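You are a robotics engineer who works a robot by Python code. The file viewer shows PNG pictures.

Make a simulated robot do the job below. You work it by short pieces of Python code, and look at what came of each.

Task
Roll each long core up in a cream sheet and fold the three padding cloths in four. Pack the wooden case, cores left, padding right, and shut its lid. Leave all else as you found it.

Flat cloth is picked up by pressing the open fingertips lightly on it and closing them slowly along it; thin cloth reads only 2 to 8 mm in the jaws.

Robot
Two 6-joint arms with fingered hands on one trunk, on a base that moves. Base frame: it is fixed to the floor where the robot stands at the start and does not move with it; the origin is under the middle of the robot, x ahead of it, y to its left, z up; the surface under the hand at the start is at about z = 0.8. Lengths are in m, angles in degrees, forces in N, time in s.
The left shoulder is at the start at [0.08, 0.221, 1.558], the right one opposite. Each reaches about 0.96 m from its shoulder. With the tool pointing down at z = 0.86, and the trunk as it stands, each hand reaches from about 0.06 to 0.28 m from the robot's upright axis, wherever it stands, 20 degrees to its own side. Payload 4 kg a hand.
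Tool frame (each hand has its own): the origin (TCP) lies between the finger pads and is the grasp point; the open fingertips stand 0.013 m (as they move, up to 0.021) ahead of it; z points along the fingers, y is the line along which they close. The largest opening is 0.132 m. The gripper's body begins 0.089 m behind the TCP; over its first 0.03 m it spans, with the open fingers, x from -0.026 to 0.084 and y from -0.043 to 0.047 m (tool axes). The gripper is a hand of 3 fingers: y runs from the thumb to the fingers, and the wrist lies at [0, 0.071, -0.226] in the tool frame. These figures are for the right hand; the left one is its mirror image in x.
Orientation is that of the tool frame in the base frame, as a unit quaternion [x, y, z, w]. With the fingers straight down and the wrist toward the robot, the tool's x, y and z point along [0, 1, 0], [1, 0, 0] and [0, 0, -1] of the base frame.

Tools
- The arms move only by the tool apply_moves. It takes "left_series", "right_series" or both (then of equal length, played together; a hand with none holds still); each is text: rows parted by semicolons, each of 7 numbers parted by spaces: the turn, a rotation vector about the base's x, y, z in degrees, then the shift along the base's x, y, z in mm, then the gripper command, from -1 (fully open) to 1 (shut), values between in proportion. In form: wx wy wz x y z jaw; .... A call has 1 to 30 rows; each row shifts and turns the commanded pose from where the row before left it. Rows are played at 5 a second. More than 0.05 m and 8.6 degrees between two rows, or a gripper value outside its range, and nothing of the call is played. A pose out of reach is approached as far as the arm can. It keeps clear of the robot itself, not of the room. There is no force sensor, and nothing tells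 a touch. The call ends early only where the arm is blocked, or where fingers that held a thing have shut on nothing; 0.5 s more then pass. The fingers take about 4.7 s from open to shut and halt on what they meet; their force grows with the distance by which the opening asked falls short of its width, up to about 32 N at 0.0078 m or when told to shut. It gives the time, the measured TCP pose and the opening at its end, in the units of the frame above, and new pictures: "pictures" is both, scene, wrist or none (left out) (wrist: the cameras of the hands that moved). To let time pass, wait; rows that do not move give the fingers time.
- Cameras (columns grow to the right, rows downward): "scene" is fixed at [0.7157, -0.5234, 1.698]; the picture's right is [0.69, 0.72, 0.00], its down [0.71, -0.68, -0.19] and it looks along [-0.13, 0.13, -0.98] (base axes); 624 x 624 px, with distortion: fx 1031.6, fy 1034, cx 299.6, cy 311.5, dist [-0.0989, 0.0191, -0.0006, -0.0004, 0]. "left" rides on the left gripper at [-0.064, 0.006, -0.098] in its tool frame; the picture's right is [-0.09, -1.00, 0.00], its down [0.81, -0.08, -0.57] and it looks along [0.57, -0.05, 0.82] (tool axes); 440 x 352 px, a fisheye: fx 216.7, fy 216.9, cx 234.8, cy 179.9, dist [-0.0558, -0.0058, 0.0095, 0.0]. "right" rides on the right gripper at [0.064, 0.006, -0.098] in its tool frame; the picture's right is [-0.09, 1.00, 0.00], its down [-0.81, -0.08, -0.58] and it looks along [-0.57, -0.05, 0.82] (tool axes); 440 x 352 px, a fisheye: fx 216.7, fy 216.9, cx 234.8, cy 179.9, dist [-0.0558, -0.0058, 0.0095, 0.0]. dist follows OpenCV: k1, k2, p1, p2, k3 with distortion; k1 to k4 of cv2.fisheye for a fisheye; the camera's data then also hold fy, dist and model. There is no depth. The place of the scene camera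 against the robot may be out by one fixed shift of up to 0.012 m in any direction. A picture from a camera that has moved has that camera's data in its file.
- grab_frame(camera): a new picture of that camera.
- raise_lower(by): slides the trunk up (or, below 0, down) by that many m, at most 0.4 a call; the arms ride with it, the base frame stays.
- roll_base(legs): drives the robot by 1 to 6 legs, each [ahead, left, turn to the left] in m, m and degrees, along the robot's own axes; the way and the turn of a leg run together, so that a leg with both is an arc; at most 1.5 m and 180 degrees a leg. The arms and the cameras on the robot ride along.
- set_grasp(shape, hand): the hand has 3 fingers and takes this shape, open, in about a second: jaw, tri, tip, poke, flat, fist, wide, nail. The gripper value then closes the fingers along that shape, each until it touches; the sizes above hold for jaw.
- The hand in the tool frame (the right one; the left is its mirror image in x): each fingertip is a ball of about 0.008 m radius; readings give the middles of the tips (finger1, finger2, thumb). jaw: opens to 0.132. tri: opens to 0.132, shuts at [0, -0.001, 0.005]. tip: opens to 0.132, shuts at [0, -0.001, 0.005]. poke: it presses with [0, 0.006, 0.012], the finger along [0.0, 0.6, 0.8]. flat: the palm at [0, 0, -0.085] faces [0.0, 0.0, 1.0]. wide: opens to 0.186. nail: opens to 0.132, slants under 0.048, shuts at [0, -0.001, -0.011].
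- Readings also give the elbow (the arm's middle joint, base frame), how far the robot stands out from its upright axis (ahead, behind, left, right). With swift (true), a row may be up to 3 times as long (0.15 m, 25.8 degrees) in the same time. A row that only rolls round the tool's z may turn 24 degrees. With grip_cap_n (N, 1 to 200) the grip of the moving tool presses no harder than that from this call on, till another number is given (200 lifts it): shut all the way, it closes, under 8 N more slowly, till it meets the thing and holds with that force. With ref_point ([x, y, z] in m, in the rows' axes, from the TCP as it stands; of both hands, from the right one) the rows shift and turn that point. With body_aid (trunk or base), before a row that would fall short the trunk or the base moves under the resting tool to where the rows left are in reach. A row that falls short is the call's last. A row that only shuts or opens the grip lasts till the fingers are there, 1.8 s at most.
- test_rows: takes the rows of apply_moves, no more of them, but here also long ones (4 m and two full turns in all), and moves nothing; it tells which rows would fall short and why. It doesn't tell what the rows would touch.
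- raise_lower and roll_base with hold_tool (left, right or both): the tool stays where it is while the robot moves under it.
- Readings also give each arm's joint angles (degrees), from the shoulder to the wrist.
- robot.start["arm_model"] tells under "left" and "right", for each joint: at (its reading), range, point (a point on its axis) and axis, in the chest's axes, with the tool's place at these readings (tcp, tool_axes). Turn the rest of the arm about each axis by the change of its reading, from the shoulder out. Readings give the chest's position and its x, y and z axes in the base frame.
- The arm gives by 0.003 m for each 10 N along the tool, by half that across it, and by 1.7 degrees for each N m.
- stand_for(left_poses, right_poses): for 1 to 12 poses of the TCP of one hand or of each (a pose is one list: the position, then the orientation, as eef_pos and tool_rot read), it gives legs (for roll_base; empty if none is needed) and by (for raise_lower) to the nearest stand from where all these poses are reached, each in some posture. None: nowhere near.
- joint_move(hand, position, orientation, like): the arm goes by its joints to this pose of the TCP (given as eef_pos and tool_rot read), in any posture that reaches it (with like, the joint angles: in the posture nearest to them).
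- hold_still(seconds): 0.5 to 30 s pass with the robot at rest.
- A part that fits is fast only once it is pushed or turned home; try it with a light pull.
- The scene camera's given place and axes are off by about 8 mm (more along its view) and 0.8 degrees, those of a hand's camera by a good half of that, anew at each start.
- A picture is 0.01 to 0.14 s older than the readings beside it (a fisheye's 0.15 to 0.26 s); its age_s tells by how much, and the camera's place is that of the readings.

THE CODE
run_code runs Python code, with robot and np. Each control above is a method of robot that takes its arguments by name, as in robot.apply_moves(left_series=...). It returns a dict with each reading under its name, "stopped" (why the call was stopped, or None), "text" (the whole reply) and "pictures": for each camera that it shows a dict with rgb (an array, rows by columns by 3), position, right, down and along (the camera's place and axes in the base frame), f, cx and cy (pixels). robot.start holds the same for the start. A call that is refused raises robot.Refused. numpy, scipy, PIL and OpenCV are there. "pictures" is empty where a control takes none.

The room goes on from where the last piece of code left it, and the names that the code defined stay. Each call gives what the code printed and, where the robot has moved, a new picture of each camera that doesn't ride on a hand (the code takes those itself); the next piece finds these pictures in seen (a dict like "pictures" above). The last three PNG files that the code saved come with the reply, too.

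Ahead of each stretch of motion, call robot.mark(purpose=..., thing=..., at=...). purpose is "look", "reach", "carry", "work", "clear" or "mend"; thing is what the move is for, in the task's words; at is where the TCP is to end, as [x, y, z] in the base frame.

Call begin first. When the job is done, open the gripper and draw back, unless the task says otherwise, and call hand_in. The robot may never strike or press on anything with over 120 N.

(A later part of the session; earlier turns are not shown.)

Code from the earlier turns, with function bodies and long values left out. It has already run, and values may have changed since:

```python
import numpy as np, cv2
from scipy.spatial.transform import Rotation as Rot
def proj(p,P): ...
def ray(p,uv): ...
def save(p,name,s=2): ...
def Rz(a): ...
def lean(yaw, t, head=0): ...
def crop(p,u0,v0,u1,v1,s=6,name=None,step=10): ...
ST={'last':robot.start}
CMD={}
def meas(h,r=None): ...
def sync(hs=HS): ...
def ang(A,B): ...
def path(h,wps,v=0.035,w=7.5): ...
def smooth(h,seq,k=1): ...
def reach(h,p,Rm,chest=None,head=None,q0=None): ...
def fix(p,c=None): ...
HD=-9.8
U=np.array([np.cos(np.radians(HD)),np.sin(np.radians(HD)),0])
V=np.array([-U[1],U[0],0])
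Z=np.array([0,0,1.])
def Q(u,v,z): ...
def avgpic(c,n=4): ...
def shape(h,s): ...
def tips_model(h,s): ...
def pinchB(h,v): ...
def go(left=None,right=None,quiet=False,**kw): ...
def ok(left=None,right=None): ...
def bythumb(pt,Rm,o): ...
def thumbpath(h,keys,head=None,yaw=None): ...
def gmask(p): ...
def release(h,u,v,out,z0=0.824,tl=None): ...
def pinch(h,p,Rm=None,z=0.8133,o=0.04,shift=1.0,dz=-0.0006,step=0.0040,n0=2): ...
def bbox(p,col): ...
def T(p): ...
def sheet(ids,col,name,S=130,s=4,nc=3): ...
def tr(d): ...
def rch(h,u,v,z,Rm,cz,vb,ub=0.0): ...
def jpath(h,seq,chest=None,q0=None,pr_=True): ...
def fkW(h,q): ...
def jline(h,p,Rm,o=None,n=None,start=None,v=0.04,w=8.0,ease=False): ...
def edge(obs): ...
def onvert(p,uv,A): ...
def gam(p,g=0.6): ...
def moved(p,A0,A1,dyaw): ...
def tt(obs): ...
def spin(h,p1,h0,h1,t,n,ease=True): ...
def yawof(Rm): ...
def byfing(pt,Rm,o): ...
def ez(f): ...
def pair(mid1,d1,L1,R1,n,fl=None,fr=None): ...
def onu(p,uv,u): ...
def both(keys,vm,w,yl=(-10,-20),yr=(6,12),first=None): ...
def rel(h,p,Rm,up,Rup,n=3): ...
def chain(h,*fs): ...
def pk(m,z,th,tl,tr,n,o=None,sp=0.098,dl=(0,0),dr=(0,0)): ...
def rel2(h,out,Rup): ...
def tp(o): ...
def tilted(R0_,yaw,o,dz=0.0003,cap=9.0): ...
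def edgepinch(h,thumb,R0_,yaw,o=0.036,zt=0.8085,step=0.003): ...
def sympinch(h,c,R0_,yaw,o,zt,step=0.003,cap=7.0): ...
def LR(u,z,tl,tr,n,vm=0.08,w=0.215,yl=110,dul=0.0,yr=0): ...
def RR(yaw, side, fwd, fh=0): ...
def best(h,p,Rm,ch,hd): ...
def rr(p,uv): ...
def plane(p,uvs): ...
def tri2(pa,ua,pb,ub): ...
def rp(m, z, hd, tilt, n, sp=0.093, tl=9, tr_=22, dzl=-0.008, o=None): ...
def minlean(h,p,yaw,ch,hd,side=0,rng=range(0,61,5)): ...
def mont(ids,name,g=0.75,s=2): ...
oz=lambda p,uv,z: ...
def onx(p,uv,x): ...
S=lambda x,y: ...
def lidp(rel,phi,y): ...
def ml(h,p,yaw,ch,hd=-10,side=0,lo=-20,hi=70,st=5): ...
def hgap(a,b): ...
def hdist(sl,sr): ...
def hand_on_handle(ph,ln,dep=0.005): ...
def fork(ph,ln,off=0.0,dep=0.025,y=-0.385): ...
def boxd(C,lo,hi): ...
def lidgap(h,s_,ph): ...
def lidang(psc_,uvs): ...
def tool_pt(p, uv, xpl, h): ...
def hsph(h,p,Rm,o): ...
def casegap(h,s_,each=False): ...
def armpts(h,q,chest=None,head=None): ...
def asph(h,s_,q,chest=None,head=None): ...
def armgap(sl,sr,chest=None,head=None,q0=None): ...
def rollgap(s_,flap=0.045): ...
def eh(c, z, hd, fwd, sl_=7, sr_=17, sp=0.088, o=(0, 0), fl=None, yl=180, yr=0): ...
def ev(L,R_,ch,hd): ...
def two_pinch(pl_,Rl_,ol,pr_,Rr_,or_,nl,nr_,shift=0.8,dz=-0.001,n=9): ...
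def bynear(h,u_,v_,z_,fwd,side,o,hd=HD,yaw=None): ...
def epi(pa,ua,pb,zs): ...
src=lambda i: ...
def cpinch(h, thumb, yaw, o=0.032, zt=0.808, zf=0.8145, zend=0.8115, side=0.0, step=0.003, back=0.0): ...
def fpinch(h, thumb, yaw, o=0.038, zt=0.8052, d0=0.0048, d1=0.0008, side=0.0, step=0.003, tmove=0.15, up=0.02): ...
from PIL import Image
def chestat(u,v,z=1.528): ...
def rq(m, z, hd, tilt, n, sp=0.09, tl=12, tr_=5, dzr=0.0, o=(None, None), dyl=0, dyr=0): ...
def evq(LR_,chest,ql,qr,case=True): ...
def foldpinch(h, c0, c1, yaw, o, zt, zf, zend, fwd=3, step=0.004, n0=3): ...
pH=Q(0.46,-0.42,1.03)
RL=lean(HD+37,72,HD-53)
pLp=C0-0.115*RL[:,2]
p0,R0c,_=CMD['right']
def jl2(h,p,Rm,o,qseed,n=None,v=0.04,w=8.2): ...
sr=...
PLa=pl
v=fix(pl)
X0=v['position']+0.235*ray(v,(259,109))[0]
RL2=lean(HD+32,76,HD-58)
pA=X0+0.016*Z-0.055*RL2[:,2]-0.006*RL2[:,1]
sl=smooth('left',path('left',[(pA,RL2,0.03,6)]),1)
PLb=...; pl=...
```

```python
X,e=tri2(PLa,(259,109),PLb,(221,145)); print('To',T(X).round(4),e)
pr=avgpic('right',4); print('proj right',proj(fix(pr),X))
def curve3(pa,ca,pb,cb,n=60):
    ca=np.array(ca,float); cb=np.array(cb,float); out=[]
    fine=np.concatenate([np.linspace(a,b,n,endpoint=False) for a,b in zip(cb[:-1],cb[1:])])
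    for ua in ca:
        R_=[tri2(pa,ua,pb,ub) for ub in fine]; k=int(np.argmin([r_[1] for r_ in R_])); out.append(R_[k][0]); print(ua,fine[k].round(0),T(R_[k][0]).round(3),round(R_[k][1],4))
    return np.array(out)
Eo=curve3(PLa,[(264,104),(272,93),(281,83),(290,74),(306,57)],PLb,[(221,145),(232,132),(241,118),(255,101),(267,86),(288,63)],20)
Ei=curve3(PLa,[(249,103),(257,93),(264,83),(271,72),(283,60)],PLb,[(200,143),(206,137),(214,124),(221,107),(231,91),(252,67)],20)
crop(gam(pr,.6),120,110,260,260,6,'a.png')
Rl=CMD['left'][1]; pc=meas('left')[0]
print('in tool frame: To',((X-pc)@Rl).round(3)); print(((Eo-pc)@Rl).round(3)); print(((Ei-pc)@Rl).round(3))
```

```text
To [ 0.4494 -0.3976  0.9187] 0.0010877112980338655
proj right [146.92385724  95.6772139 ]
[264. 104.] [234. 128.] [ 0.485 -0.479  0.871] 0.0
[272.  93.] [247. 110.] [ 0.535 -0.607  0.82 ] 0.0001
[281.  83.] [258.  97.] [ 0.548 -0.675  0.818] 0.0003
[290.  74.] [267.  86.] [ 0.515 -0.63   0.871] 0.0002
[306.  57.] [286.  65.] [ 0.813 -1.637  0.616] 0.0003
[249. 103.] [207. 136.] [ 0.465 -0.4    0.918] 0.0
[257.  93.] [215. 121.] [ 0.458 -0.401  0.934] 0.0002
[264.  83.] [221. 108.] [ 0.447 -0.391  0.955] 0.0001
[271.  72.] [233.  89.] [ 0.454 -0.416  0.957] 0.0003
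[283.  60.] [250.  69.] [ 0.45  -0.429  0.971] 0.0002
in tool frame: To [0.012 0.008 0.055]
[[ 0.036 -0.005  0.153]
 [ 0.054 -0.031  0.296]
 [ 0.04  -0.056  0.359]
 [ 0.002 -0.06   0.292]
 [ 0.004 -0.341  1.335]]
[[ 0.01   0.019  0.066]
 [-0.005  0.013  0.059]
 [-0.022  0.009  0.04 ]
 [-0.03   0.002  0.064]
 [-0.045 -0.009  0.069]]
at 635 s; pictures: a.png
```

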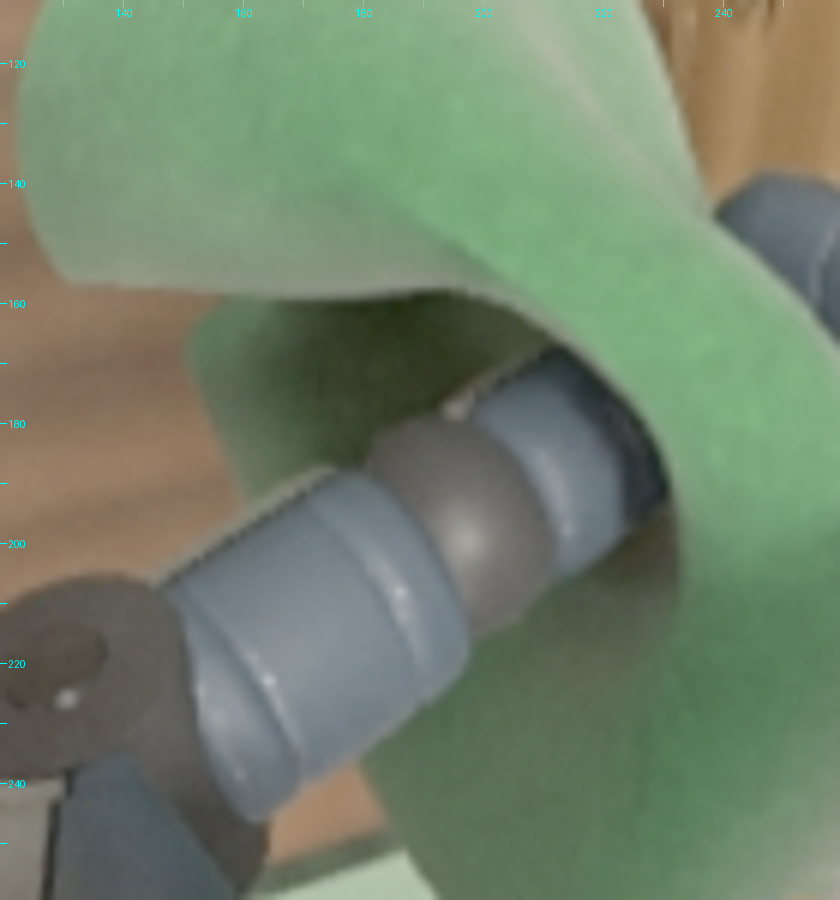

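```python
vr=fix(pr); pR=meas('right')[0]
for uv in [(150,166),(161,193),(185,245),(131,156),(124,130)]:
    d=ray(vr,uv)[0]; print(uv)
    for t in np.arange(0.13,0.25,0.02):
        Y=vr['position']+t*d; print('   ',round(t,2),T(Y).round(3),'dR %.3f'%np.linalg.norm(Y-pR),'dTo %.3f'%np.linalg.norm(Y-X),proj(fix(PLb),Y).round(0),((Y-pc)@Rl).round(3))
```

```text
(150, 166)
    0.13 [ 0.43  -0.43   0.991] dR 0.051 dTo 0.082 [279.  49.] [-0.063 -0.026  0.055]
    0.15 [ 0.437 -0.438  0.975] dR 0.063 dTo 0.070 [271.  65.] [-0.049 -0.024  0.069]
    0.17 [ 0.444 -0.447  0.958] dR 0.079 dTo 0.063 [264.  79.] [-0.036 -0.023  0.084]
    0.19 [ 0.451 -0.455  0.941] dR 0.096 dTo 0.062 [258.  90.] [-0.022 -0.021  0.098]
    0.21 [ 0.458 -0.464  0.924] dR 0.114 dTo 0.067 [253. 100.] [-0.008 -0.02   0.113]
    0.23 [ 0.465 -0.472  0.908] dR 0.132 dTo 0.077 [249. 109.] [ 0.005 -0.018  0.127]
(161, 193)
    0.13 [ 0.434 -0.444  1.001] dR 0.046 dTo 0.096 [283.  33.] [-0.076 -0.029  0.066]
    0.15 [ 0.442 -0.454  0.986] dR 0.059 dTo 0.088 [276.  47.] [-0.064 -0.028  0.082]
    0.17 [ 0.45  -0.465  0.971] dR 0.075 dTo 0.085 [270.  59.] [-0.053 -0.028  0.098]
    0.19 [ 0.457 -0.475  0.956] dR 0.092 dTo 0.086 [264.  69.] [-0.041 -0.027  0.114]
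    0.21 [ 0.465 -0.486  0.94 ] dR 0.110 dTo 0.092 [260.  78.] [-0.029 -0.026  0.131]
    0.23 [ 0.472 -0.496  0.925] dR 0.129 dTo 0.101 [256.  86.] [-0.018 -0.025  0.147]
(185, 245)
    0.13 [ 0.44  -0.467  1.026] dR 0.051 dTo 0.128 [292.   5.] [-0.105 -0.037  0.081]
    0.15 [ 0.448 -0.481  1.014] dR 0.064 dTo 0.126 [286.  16.] [-0.098 -0.037  0.1  ]
    0.17 [ 0.456 -0.495  1.003] dR 0.079 dTo 0.129 [281.  24.] [-0.09  -0.038  0.119]
    0.19 [ 0.465 -0.509  0.991] dR 0.096 dTo 0.134 [277.  32.] [-0.083 -0.038  0.137]
    0.21 [ 0.473 -0.523  0.98 ] dR 0.114 dTo 0.141 [273.  39.] [-0.076 -0.038  0.156]
    0.23 [ 0.482 -0.537  0.968] dR 0.133 dTo 0.151 [270.  44.] [-0.069 -0.039  0.175]
(131, 156)
    0.13 [ 0.42  -0.425  0.985] dR 0.062 dTo 0.078 [290.  63.] [-0.055 -0.032  0.047]
    0.15 [ 0.425 -0.433  0.968] dR 0.074 dTo 0.065 [282.  80.] [-0.04  -0.032  0.06 ]
    0.17 [ 0.43 -0.44  0.95] dR 0.088 dTo 0.056 [275.  95.] [-0.025 -0.031  0.073]
    0.19 [ 0.436 -0.448  0.932] dR 0.105 dTo 0.054 [269. 108.] [-0.01  -0.031  0.087]
    0.21 [ 0.441 -0.456  0.914] dR 0.122 dTo 0.059 [264. 119.] [ 0.005 -0.03   0.1  ]
    0.23 [ 0.446 -0.463  0.897] dR 0.141 dTo 0.069 [259. 128.] [ 0.02  -0.029  0.113]
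(124, 130)
    0.13 [ 0.416 -0.411  0.979] dR 0.070 dTo 0.070 [286.  78.] [-0.045 -0.028  0.034]
    0.15 [ 0.421 -0.416  0.96 ] dR 0.081 dTo 0.054 [276.  98.] [-0.029 -0.026  0.046]
    0.17 [ 0.425 -0.422  0.942] dR 0.096 dTo 0.041 [268. 115.] [-0.012 -0.025  0.057]
    0.19 [ 0.43  -0.427  0.923] dR 0.112 dTo 0.035 [262. 129.] [ 0.004 -0.024  0.069]
    0.21 [ 0.435 -0.432  0.904] dR 0.129 dTo 0.040 [256. 141.] [ 0.02  -0.023  0.08 ]
    0.23 [ 0.44  -0.438  0.886] dR 0.147 dTo 0.053 [251. 151.] [ 0.037 -0.022  0.091]
at 635 s; pictures: none, as the robot has not moved
```

```python
n_=np.array([-0.50,0.86,0.08]); n_/=np.linalg.norm(n_); z_=np.array([-0.05,-0.05,1.0]); z_-=n_*(z_@n_); z_/=np.linalg.norm(z_)
Rn=Rl@np.array([np.cross(n_,z_),n_,z_]).T; Gp=pc+Rl@np.array([-0.006,-0.003,0.060])-0.003*Rn[:,2]; yv=Rn[:,1]
s1=smooth('left',path('left',[(Gp-0.013*yv-0.032*Rn[:,2],Rn,0.024,4),(Gp-0.013*yv,None,None,4)]),1)
print(armgap(s1,None)); _=jpath('left',s1[-1:])
if ok(s1,None):
    r=go(s1,None)
    pl=avgpic('left',5); save(gam(pl,.7),'l.png'); crop(gam(pl,.55),150,60,330,240,5,'a.png')
```

```text
[0.07  0.066 0.064 0.062 0.059 0.056 0.053 0.051]
[ 0.433 -0.412  0.929] [-5, -6, 0, 78, 61, -89, -33] 0.000
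8 rows: every row is in reach
left fingertips at the last pose, as now bent (base frame): [[0.372, -0.486, 0.949], [0.382, -0.478, 0.929], [0.336, -0.487, 0.917]]
t 636.6 stopped None base [-0.0633, -0.3818, -9.8] chest z 1.5282
left [ 0.3556 -0.4811  0.9295] err mm [-0.7 -1.6  0.1] ang 0.2 open 0.0241 q [-5, -6, 0, 79, 61, -89, -33]
right [ 0.3842 -0.4937  1.0298] err mm [ 2.4 -1.5 -0.2] ang 0.5 open 0.0104 q [-31, -6, 0, 118, -5, -113, 9]
at 637 s; pictures: scene, l.png, a.png
```

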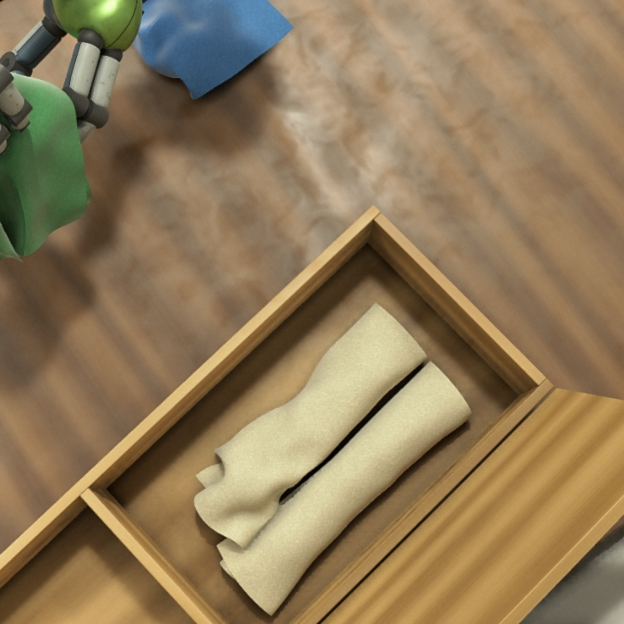

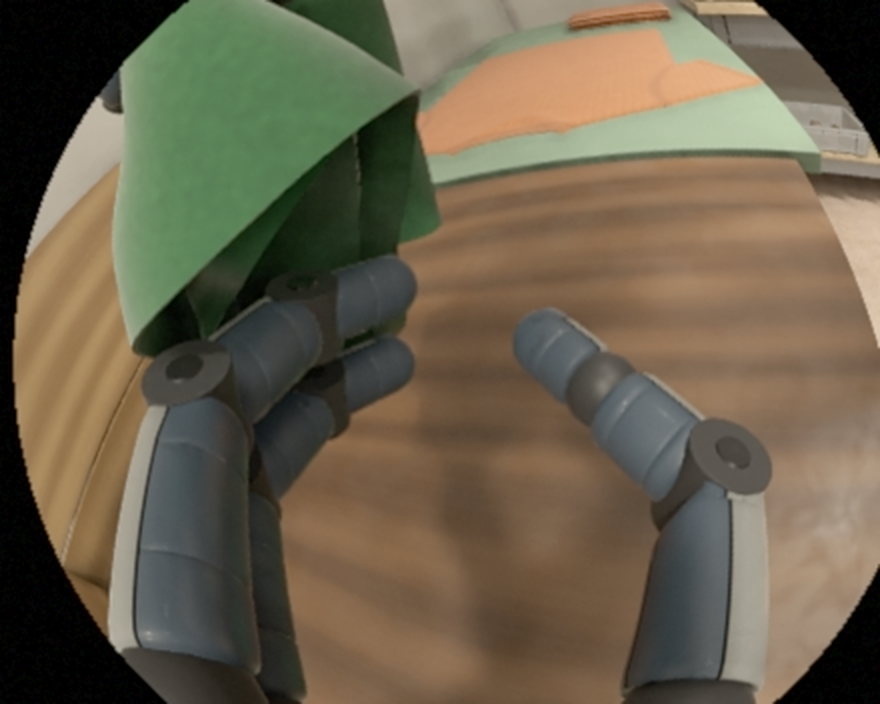

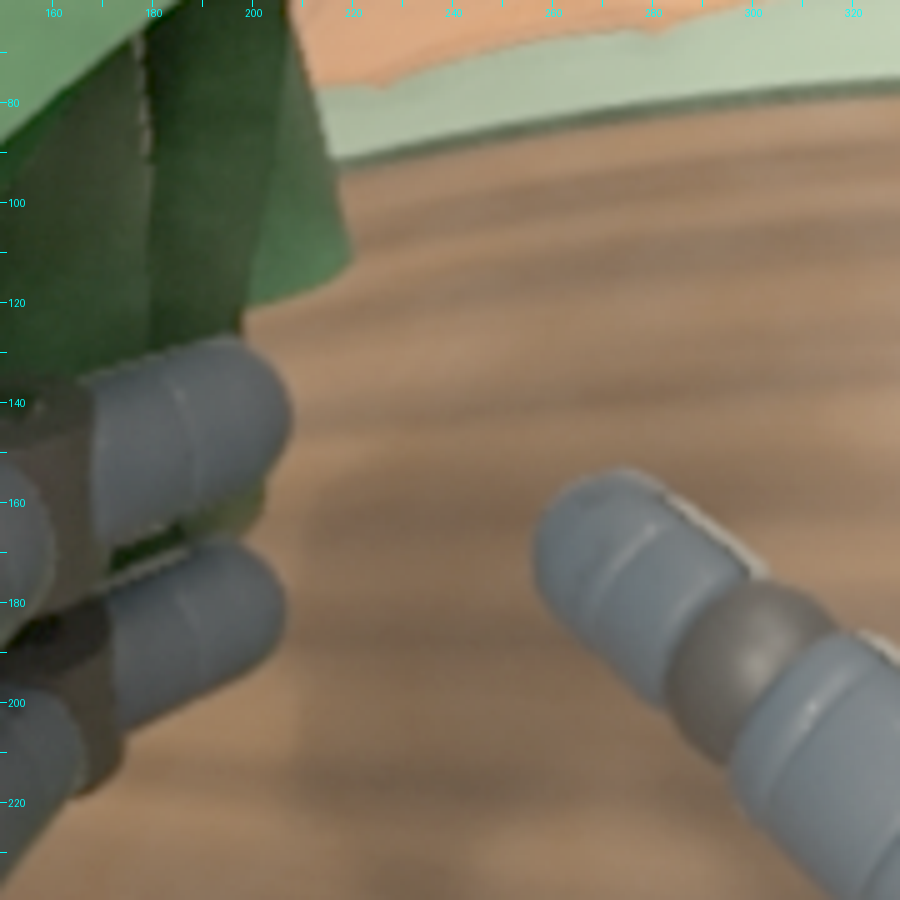

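```python
p0,Rn,_=CMD['left']; yv=Rn[:,1]; zv=Rn[:,2]; xv=Rn[:,0]
s1=path('left',[(p0-0.014*zv+0.003*yv,None,None,2),(p0-0.012*zv+0.009*yv-0.003*xv,None,None,1),(p0+0.004*zv+0.010*yv-0.004*xv,None,None,3)])
if ok(s1,None):
    r=go(s1,None)
    pl=avgpic('left',5); crop(gam(pl,.5),130,50,310,230,5,'a.png')
```

```text
6 rows: every row is in reach
left fingertips at the last pose, as now bent (base frame): [[0.378, -0.491, 0.955], [0.388, -0.483, 0.934], [0.347, -0.491, 0.926]]
t 638.4 stopped None base [-0.0633, -0.3818, -9.8] chest z 1.5282
left [ 0.3635 -0.4844  0.9364] err mm [-1.  -1.3 -0.2] ang 0.2 open 0.0241 q [-5, -6, 0, 80, 61, -90, -32]
right [ 0.3842 -0.4937  1.0298] err mm [ 2.4 -1.5 -0.2] ang 0.5 open 0.0104 q [-31, -6, 0, 118, -5, -113, 9]
at 638 s; pictures: scene, a.png
```

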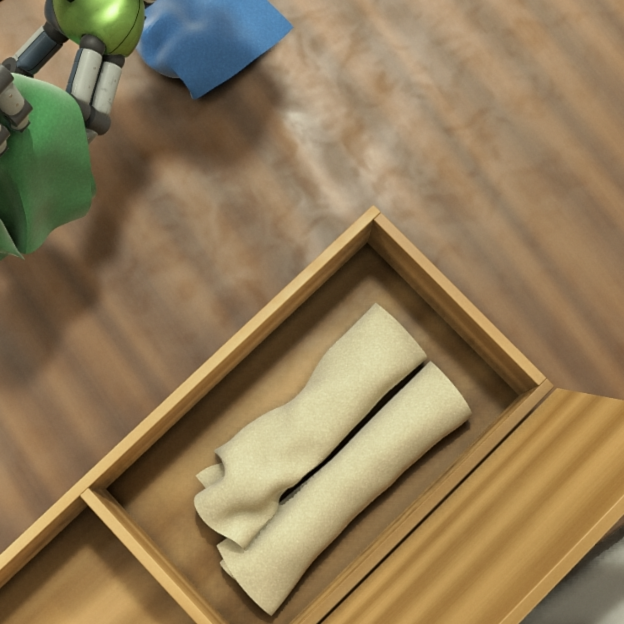

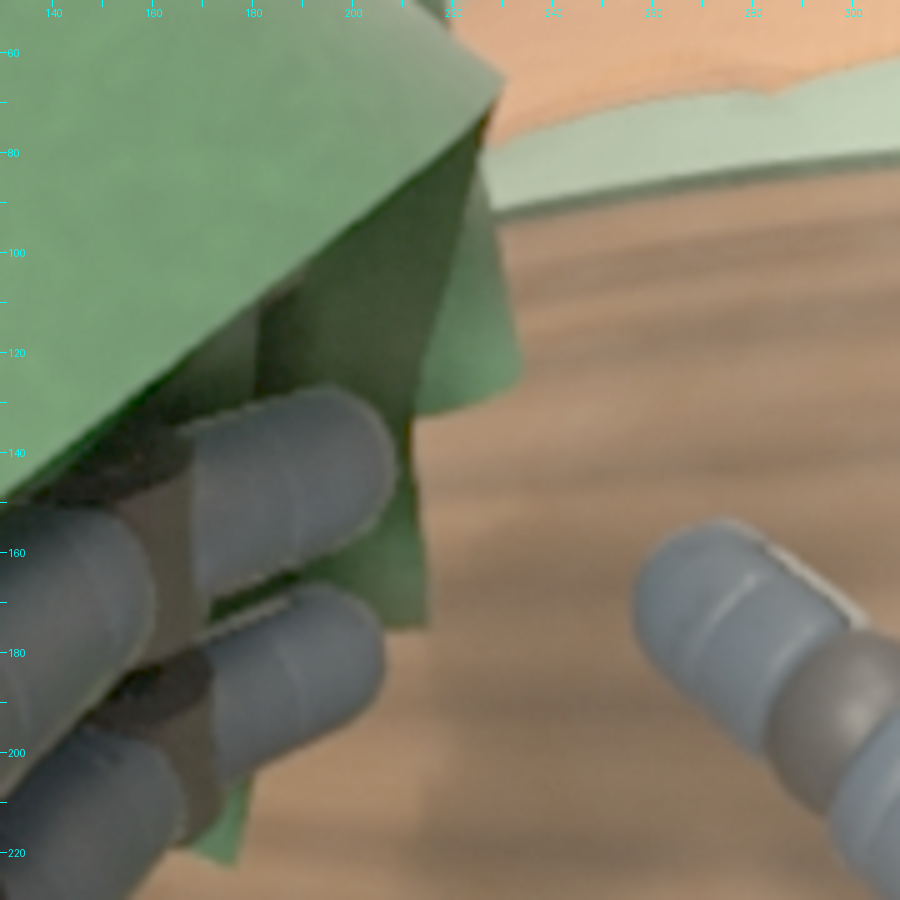

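```python
p0,Rn,_=CMD['left']; yv=Rn[:,1]; zv=Rn[:,2]; xv=Rn[:,0]
F=p0+Rn@np.array([0,0.020,0.005])
a=np.radians(28); Rq=np.array([xv,yv*np.cos(a)-zv*np.sin(a),zv*np.cos(a)+yv*np.sin(a)]).T
F2=F+0.009*Rq[:,2]+0.003*Rq[:,1]-0.005*xv
s1=path('left',[(byfing(F2,Rq,0.026),Rq,0.026,5)])
print(armgap(s1,None)); _=jpath('left',s1[-1:]); print(casegap('left',s1[-1]))
if ok(s1,None) and min(armgap(s1,None))>0.015:
    r=go(s1,None)
    pl=avgpic('left',5); crop(gam(pl,.5),130,50,310,230,5,'a.png')
```

```text
[0.042 0.041 0.041 0.04  0.04 ]
[ 0.452 -0.429  0.94 ] [-17, -13, 0, 77, 85, -54, -44] 0.000
0.09421527742815738
5 rows: every row is in reach
left fingertips at the last pose, as now bent (base frame): [[0.383, -0.498, 0.96], [0.393, -0.491, 0.94], [0.361, -0.516, 0.929]]
t 639.9 stopped None base [-0.0633, -0.3818, -9.8] chest z 1.5282
left [ 0.3718 -0.5013  0.9395] err mm [-0.2 -1.2 -0.2] ang 0.5 open 0.0256 q [-18, -14, 0, 78, 85, -53, -44]
right [ 0.3843 -0.4937  1.0297] err mm [ 2.5 -1.5 -0.3] ang 0.5 open 0.0104 q [-31, -6, 0, 118, -5, -113, 9]
at 640 s; pictures: scene, a.png
```

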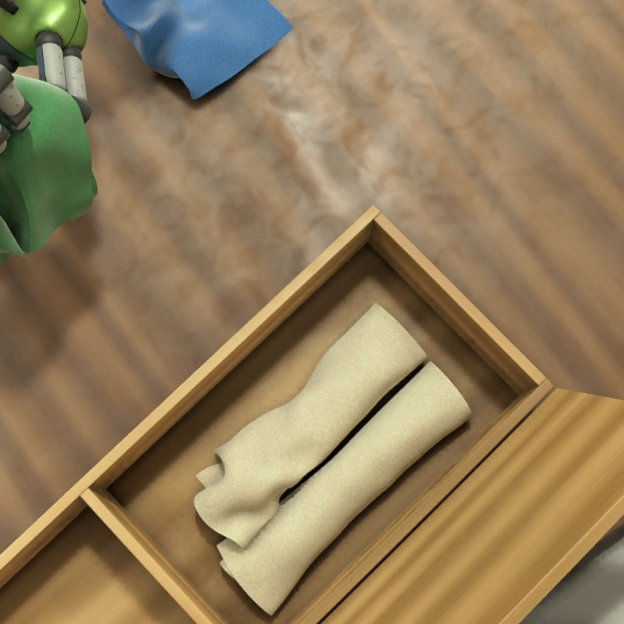

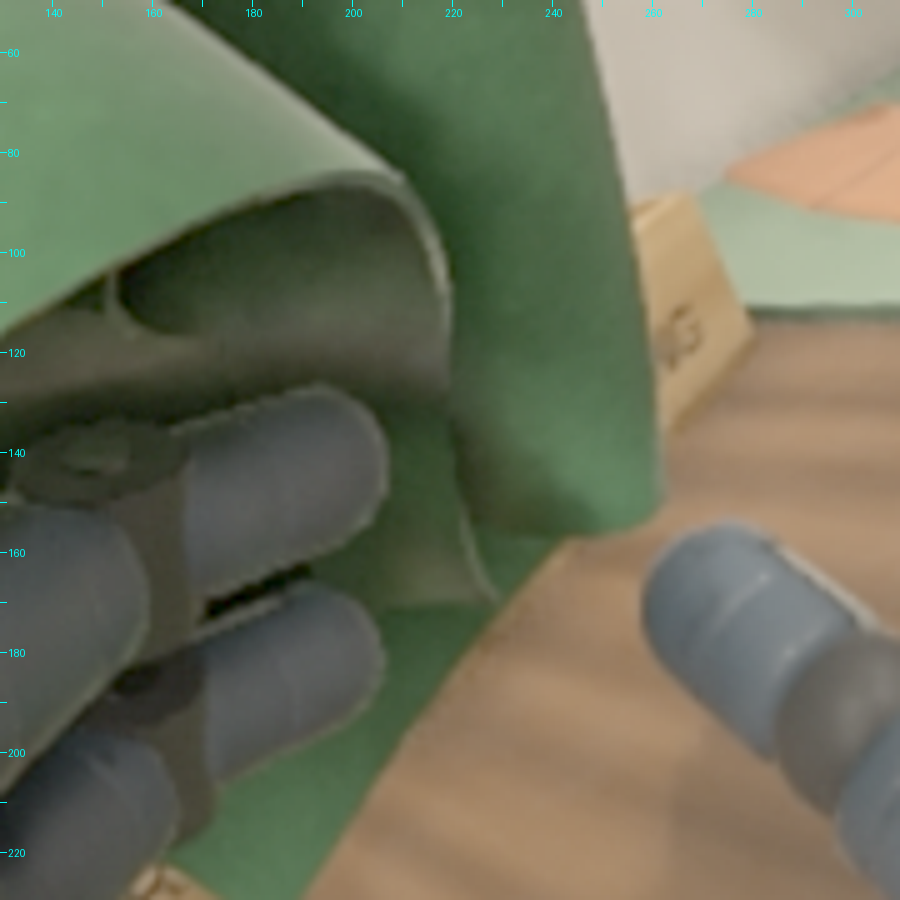

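```python
PLc=pl
p0,Rn,o_=CMD['left']; yv=Rn[:,1]; zv=Rn[:,2]; xv=Rn[:,0]
F=p0+Rn@np.array([0,o_/2+0.0085,0.005])
a=np.radians(30); Rq=np.array([xv,yv*np.cos(a)-zv*np.sin(a),zv*np.cos(a)+yv*np.sin(a)]).T
F2=F+0.003*Rq[:,2]-0.003*xv
s1=[]
for i in range(1,6):
    b_=a*i/5; Ri=np.array([xv,yv*np.cos(b_)-zv*np.sin(b_),zv*np.cos(b_)+yv*np.sin(b_)]).T; s1.append((byfing(F+(F2-F)*i/5,Ri,0.030),Ri,0.030))
print(armgap(s1,None)); _=jpath('left',s1); print(casegap('left',s1[-1]), T(Rq[:,2]).round(2))
if ok(s1,None) and min(armgap(s1,None))>0.015:
    r=go(s1,None)
    pl=avgpic('left',5); crop(gam(pl,.5),130,50,310,230,5,'a.png')
```

```text
[0.04 0.04 0.04 0.04 0.04]
[ 0.453 -0.433  0.939] [-22, -13, 0, 74, 96, -46, -52] 0.000
[ 0.455 -0.435  0.94 ] [-27, -12, 0, 71, 109, -39, -62] 0.000
[ 0.457 -0.437  0.941] [-32, -11, 0, 68, 128, -34, -77] 0.000
[ 0.46  -0.439  0.942] [-38, -9, 0, 64, 149, -32, -95] 0.000
[ 0.462 -0.44   0.943] [-43, -7, 0, 58, 164, -35, -113] 0.035
0.051737152834146705 [ 0.93 -0.22  0.28]
5 rows: every row is in reach
left fingertips at the last pose, as now bent (base frame): [[0.385, -0.501, 0.964], [0.395, -0.494, 0.943], [0.378, -0.534, 0.934]]
t 641.7 stopped None base [-0.0633, -0.3818, -9.8] chest z 1.5282
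left [ 0.3805 -0.5126  0.9423] err mm [-0.1 -0.2 -0.3] ang 2.0 open 0.0304 q [-41, -8, 0, 61, 164, -33, -108]
right [ 0.3841 -0.4939  1.0298] err mm [ 2.3 -1.7 -0.2] ang 0.5 open 0.0104 q [-31, -6, 0, 118, -5, -113, 9]
at 642 s; pictures: scene, a.png
```

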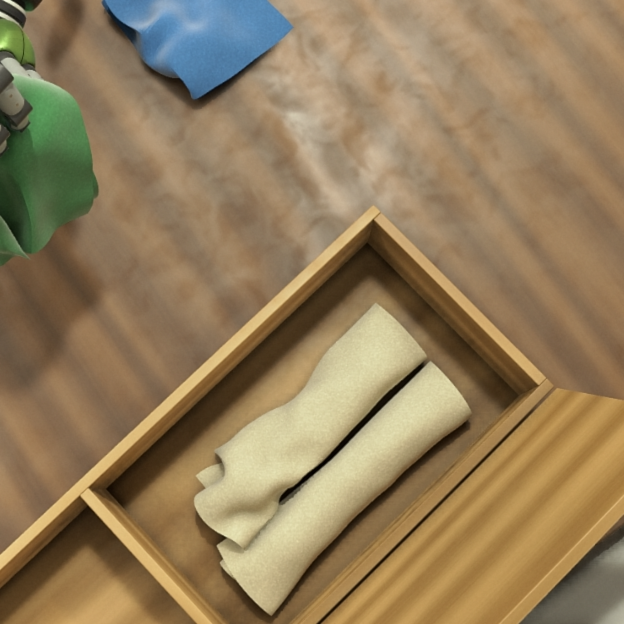

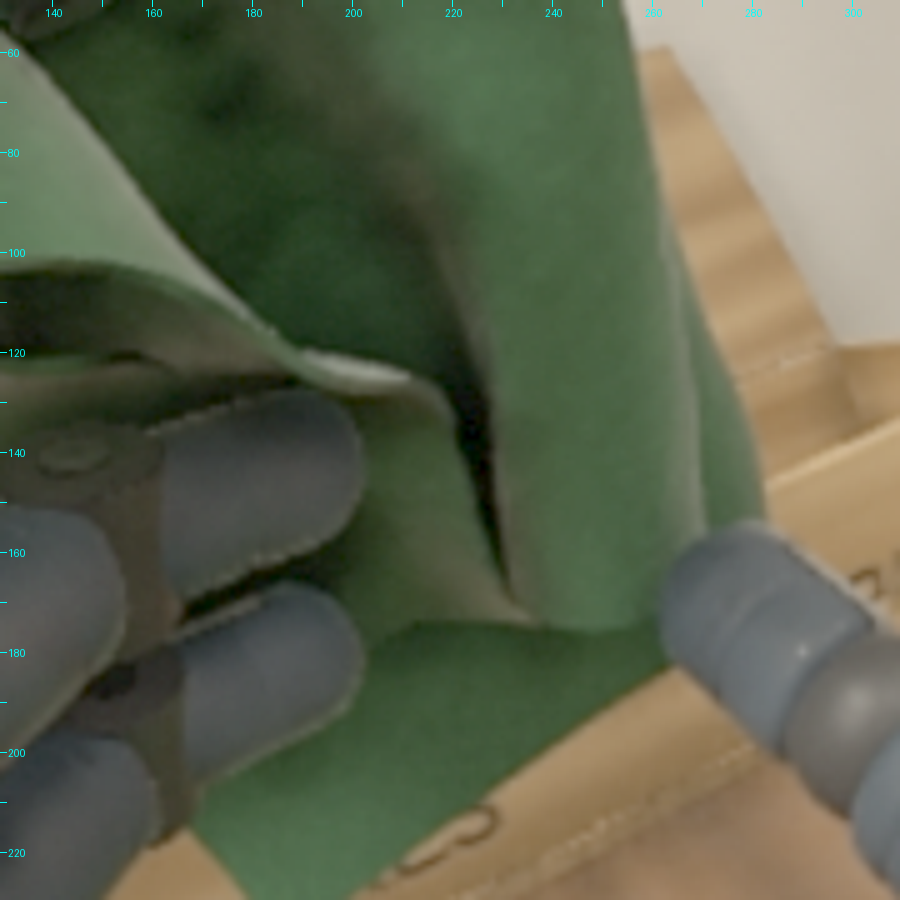

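```python
pc,Rm_=meas('left')[:2]
for ua,ub in [((229,170),(236,174)),((220,135),(219,130)),((204,171),(205,177))]:
    X,e=tri2(PLc,ua,pl,ub); print(T(X).round(3),round(e,4),((X-pc)@Rm_).round(4))
print(proj(fix(pl),pc+Rm_@np.array([0,0,0.004])))
```

```text
[ 0.469 -0.44   0.936] 0.0081 [ 0.0078 -0.0017  0.0046]
[ 0.454 -0.439  0.962] 0.0085 [-0.0196  0.0088 -0.0025]
[ 0.47  -0.426  0.943] 0.0026 [0.0077 0.0145 0.004 ]
[232.16875663 166.99118386]
at 642 s; pictures: none, as the robot has not moved
```

```python
sync(('left',)); CMD['left'][2]=0.030
pL,RLc,_=CMD['left']; F=pL+RLc@np.array([0,0.0235,0.008]); p0,R0c,_=CMD['right']
sr=[(F+Rz(-22*i/4)@(p0-F),Rz(-22*i/4)@R0c,0.0) for i in range(1,5)]
print(armgap(None,sr)); _=jpath('right',sr[-1:])
if ok(None,sr):
    r=go(None,sr)
    PLd=pl; pl=avgpic('left',5); crop(gam(pl,.5),130,50,310,230,5,'a.png')
```

```text
[0.04 0.04 0.04 0.04]
[ 0.461 -0.415  1.03 ] [-36, -2, 0, 114, -4, -114, 36] 0.000
4 rows: every row is in reach
right fingertips at the last pose, as now bent (base frame): [[0.397, -0.479, 1.033], [0.393, -0.502, 1.034], [0.382, -0.488, 1.026]]
t 643.4 stopped None base [-0.0633, -0.3818, -9.8] chest z 1.5282
left [ 0.3807 -0.5122  0.9427] err mm [0.2 0.4 0.4] ang 0.1 open 0.0304 q [-41, -8, 0, 61, 164, -33, -108]
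right [ 0.3861 -0.4889  1.0296] err mm [ 2.1 -0.9 -0.4] ang 0.4 open 0.0104 q [-37, -2, 0, 114, -4, -115, 37]
at 643 s; pictures: scene, a.png
```

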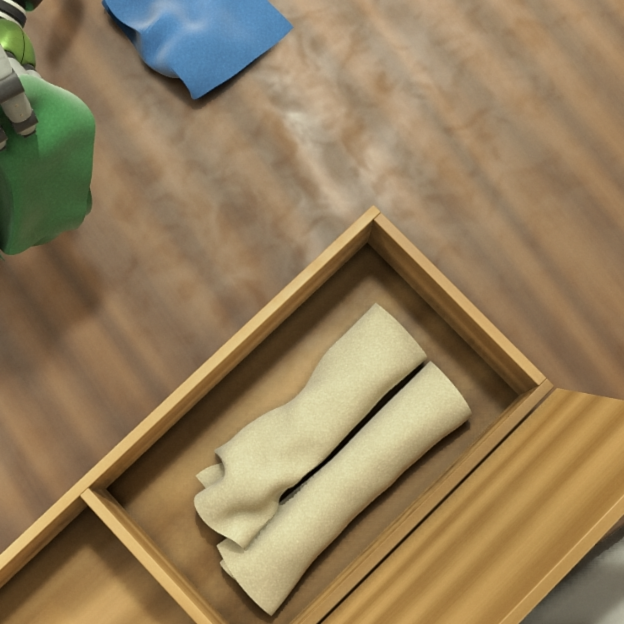

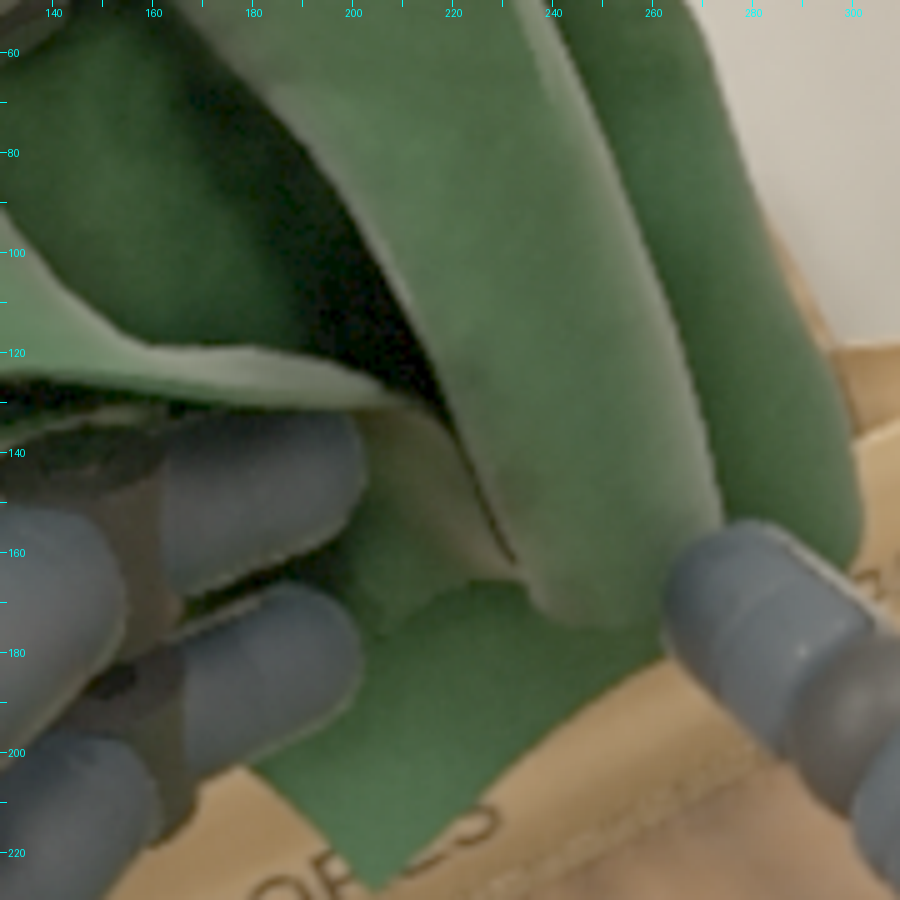

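```python
p0,Rn,_=CMD['left']
s1=path('left',[(p0+0.012*Rn[:,1]+0.003*Rn[:,2],None,0.0,7),(None,None,None,2)])
_=jpath('left',s1[-1:])
if ok(s1,None):
    r=go(s1,None)
    PLd=pl; pl=avgpic('left',5); crop(gam(pl,.5),130,50,310,230,5,'a.png')
```

```text
[ 0.466 -0.43   0.948] [-39, -9, 0, 63, 158, -33, -103] 0.000
9 rows: every row is in reach
left fingertips at the last pose, as now bent (base frame): [[0.392, -0.489, 0.971], [0.402, -0.482, 0.95], [0.383, -0.525, 0.939]]
t 645.4 stopped None base [-0.0633, -0.3818, -9.8] chest z 1.5282
left [ 0.386  -0.503   0.9488] err mm [-0.3  0.5  0.4] ang 0.1 open 0.0064 q [-39, -10, 0, 64, 159, -33, -104]
right [ 0.386  -0.4893  1.0296] err mm [ 2.  -1.3 -0.4] ang 0.2 open 0.0104 q [-37, -2, 0, 114, -4, -115, 37]
at 646 s; pictures: scene, a.png
```

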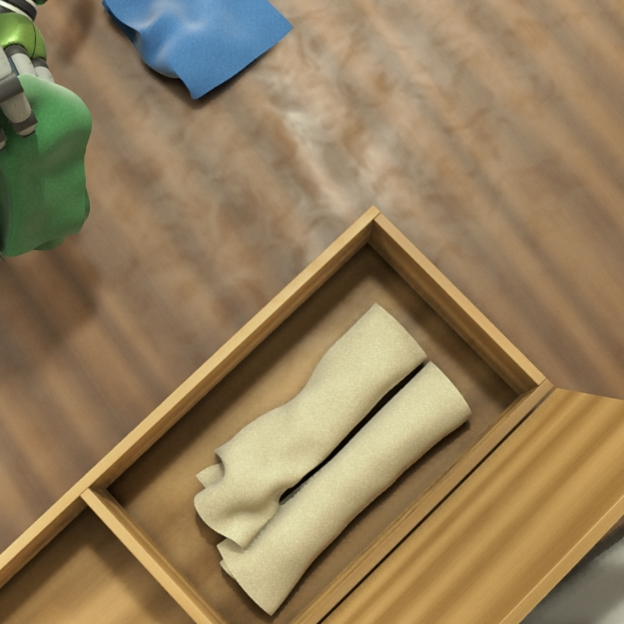

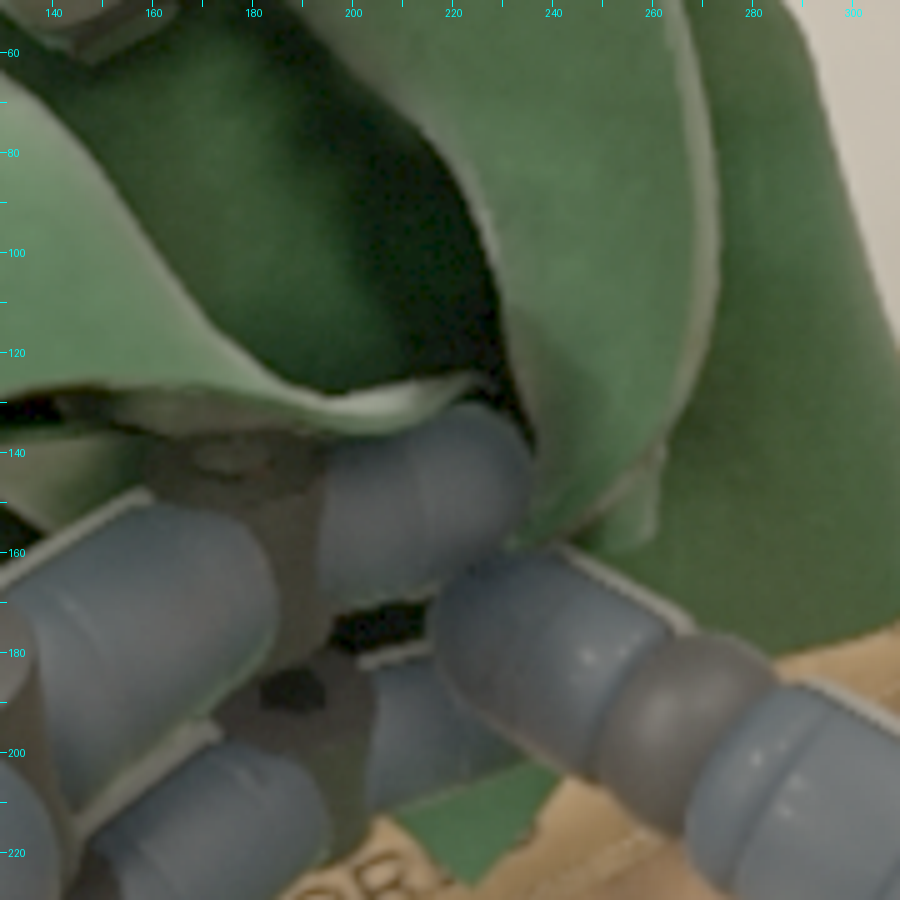

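```python
p0,Rn,_=CMD['left']
Rb=Rz(-16)@Rn
s1=path('left',[(p0-0.03*Rn[:,2]+0.012*V-0.012*Z,Rb,0.0,5)])
_=jpath('left',s1[-1:]); print(armgap(s1,None))
if ok(s1,None):
    r=go(s1,None)
    PLd=pl; pl=avgpic('left',5); save(gam(pl,.6),'l.png')
```

```text
[ 0.438 -0.411  0.929] [-21, -10, 0, 59, 119, -54, -79] 0.000
[0.044 0.049 0.053 0.058 0.063]
5 rows: every row is in reach
left fingertips at the last pose, as now bent (base frame): [[0.362, -0.478, 0.943], [0.369, -0.477, 0.919], [0.36, -0.478, 0.928]]
t 647.4 stopped None base [-0.0633, -0.3818, -9.8] chest z 1.5282
left [ 0.362  -0.4791  0.9296] err mm [-0.1  0.4  1. ] ang 0.3 open 0.0058 q [-21, -11, 0, 60, 119, -54, -79]
right [ 0.3864 -0.4886  1.0295] err mm [ 2.4 -0.6 -0.5] ang 0.3 open 0.0101 q [-37, -2, 0, 114, -4, -115, 37]
at 648 s; pictures: scene, l.png
```

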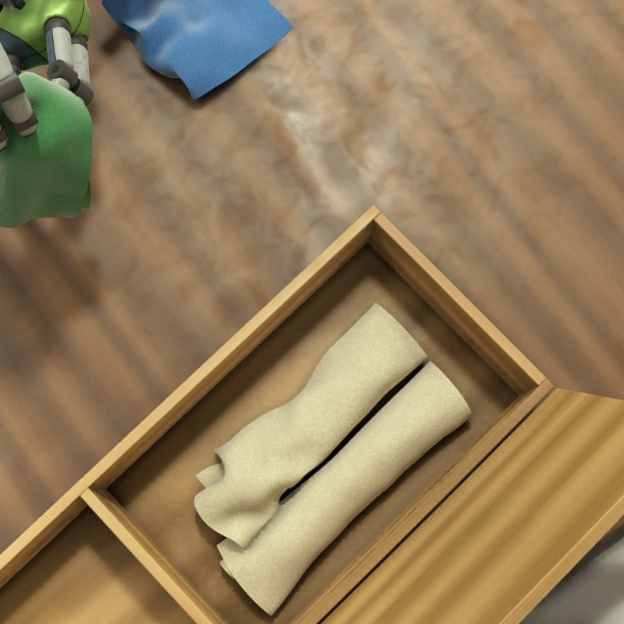

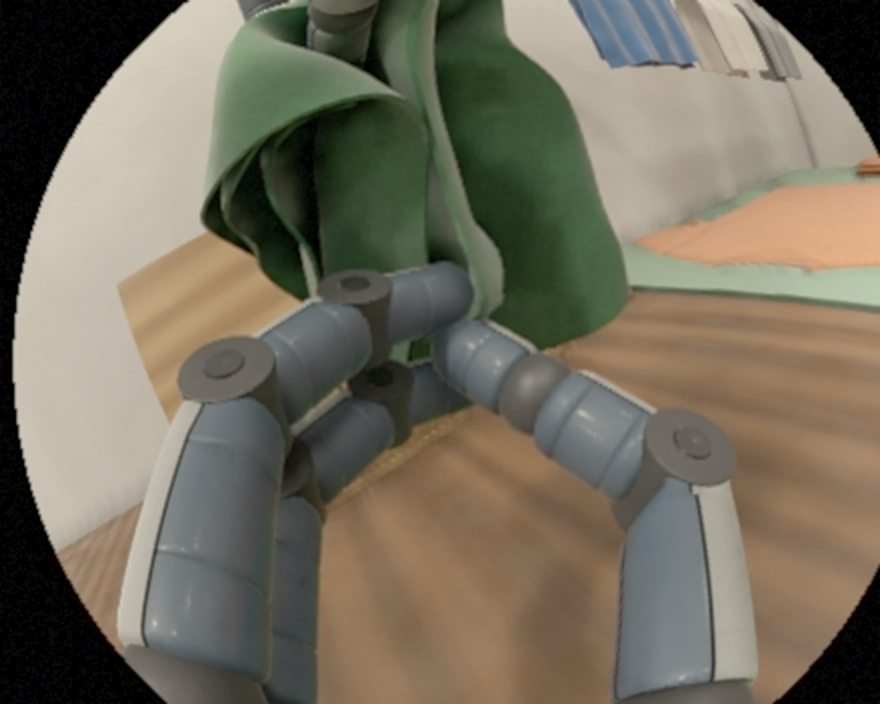

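```python
pl=avgpic('left',8); crop(gam(pl,.45),140,60,290,220,6,'a.png'); pr=avgpic('right',4); save(gam(pr,.6),'r.png'); print(ST['last']['left_fingertips'])
pc,Rm_=meas('left')[:2]; print(((np.array(ST['last']['left_fingertips'])-pc)@Rm_).round(4))
```

```text
[[-0.0122, 0.0063, 0.0029], [0.0113, 0.0008, 0.001], [-0.0001, -0.0009, -0.0016]]
[[ 0.7147 -0.2259 -0.8201]
 [ 0.7263 -0.2194 -0.7999]
 [ 0.7228 -0.2274 -0.8079]]
at 648 s; pictures: a.png, r.png
```

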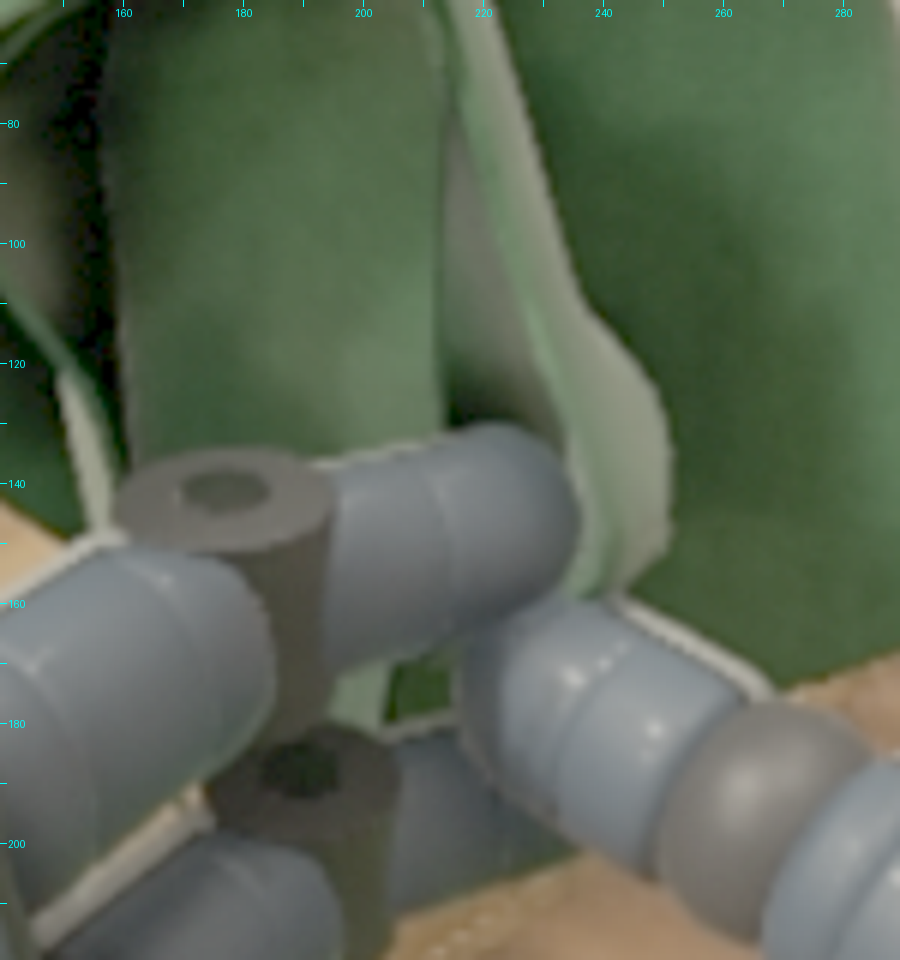

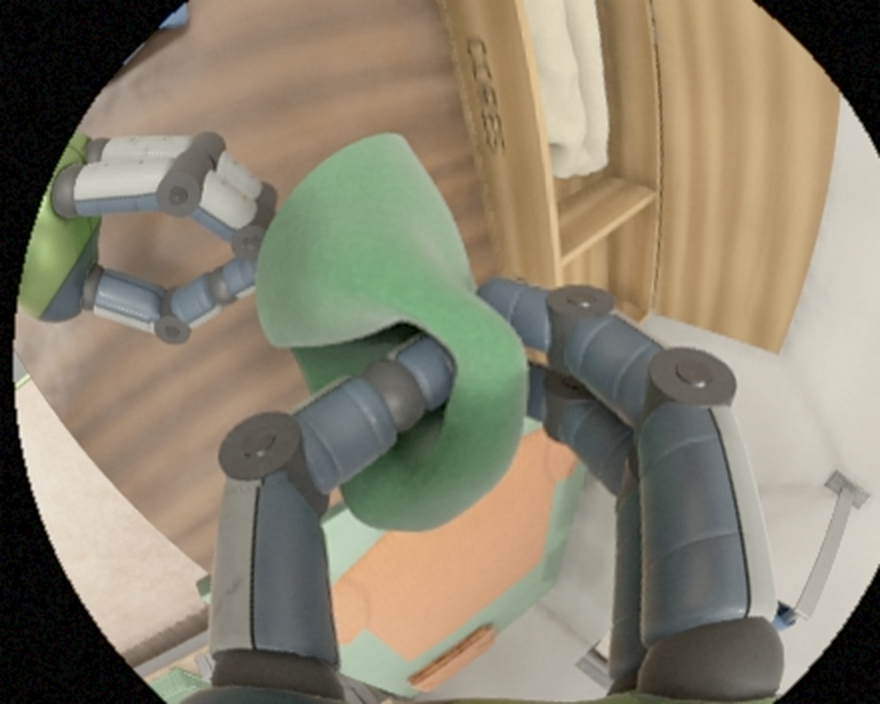

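```python
pL,RLc,_=CMD['left']; p0,R0c,_=CMD['right']; print(T(RLc[:,2]).round(2),T(RLc[:,1]).round(2))
RLt=lean(HD+60,80,HD-30); pLt=Q(0.52,-0.335,1.21)
RB=lean(HD+50-90,78,HD+50); pRt=Q(0.405,-0.50,1.04)
print(reach('left',pLt,RLt,q0=[-20,10,0,80,90,-60,-40]),reach('right',pRt,RB,q0=[20,-10,0,100,-60,-100,10]))
sr=chain('right',lambda:path('right',[(p0,None,0.036,5),(p0-0.035*R0c[:,2]-0.02*V,None,None,2),(p0-0.05*R0c[:,2]-0.09*V,Rz(-6)@R0c,None,3)]),lambda:jl2('right',pRt,RB,0.036,[20,-10,0,100,-60,-100,10],n=13))
sl=path('left',[(pL,None,None,8)])+jl2('left',pLt,RLt,0.0,[-20,10,0,80,90,-60,-40],n=15)
sl=smooth('left',sl,1); sr=sr[:4]+smooth('right',sr,1)[4:]
_=jpath('left',sl[8::3]); _=jpath('right',sr[4::3]); print(armgap(sl,sr))
print(ok(sl,sr))
```

```text
[ 0.83 -0.5   0.26] [0.36 0.82 0.44]
(array([  0.37739508, -13.06989246,   0.        , 125.28697195,
        75.08928802, -75.57462141,  32.06581873]), np.float64(5.660793348083829e-05)) (array([  24.51006305,  -17.39240287,    0.        ,  101.30080718,
         77.35549648, -113.61548936,   -2.76427726]), np.float64(2.306369927372046e-06))
[ 0.453 -0.412  0.951] [-20, -10, 0, 63, 116, -55, -71] 0.000
[ 0.49  -0.412  1.018] [-15, -11, 0, 77, 107, -60, -49] 0.000
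[ 0.513 -0.404  1.08 ] [-11, -11, 0, 90, 99, -64, -27] 0.000
[ 0.524 -0.387  1.135] [-7, -12, 0, 103, 90, -68, -5] 0.000
[ 0.525 -0.36   1.182] [-2, -13, 0, 116, 81, -73, 17] 0.000
[ 0.459 -0.418  1.033] [-36, -2, 0, 115, -4, -115, 36] 0.000
[ 0.435 -0.456  1.06 ] [-33, -7, 0, 124, -4, -115, 35] 0.031
[ 0.423 -0.501  1.045] [-24, -10, 0, 127, 2, -115, 31] 0.035
[ 0.403 -0.494  0.996] [-12, -12, 0, 120, 20, -115, 23] 0.021
[ 0.388 -0.481  0.982] [1, -14, 0, 114, 39, -115, 15] 0.008
[ 0.39  -0.478  1.   ] [13, -16, 0, 108, 58, -115, 6] 0.000
[ 0.405 -0.5    1.04 ] [25, -17, 0, 101, 77, -114, -3] 0.000
[0.06  0.057 0.055 0.052 0.053 0.064 0.079 0.088 0.094 0.092 0.076 0.058
 0.052 0.061 0.071 0.079 0.093 0.11  0.13  0.153 0.178 0.202 0.217]
23 rows: right hand would fall short: row 6, 7, 8, 9, 10, 11, 12, 13, 14, 15, 16 (row 6: joint 5 at its end (1 is at the shoulder); short by 0.009 m and 1.0 degrees; another posture of the arm reaches the last pose; with body_aid the robot looks for a place from which the rows are in reach)
left fingertips at the last pose, as now bent (base frame): [[0.463, -0.417, 1.222], [0.455, -0.417, 1.198], [0.453, -0.418, 1.211]]
right fingertips at the last pose, as now bent (base frame): [[0.326, -0.566, 1.051], [0.322, -0.568, 1.028], [0.312, -0.557, 1.04]]
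False
at 648 s; pictures: scene
```

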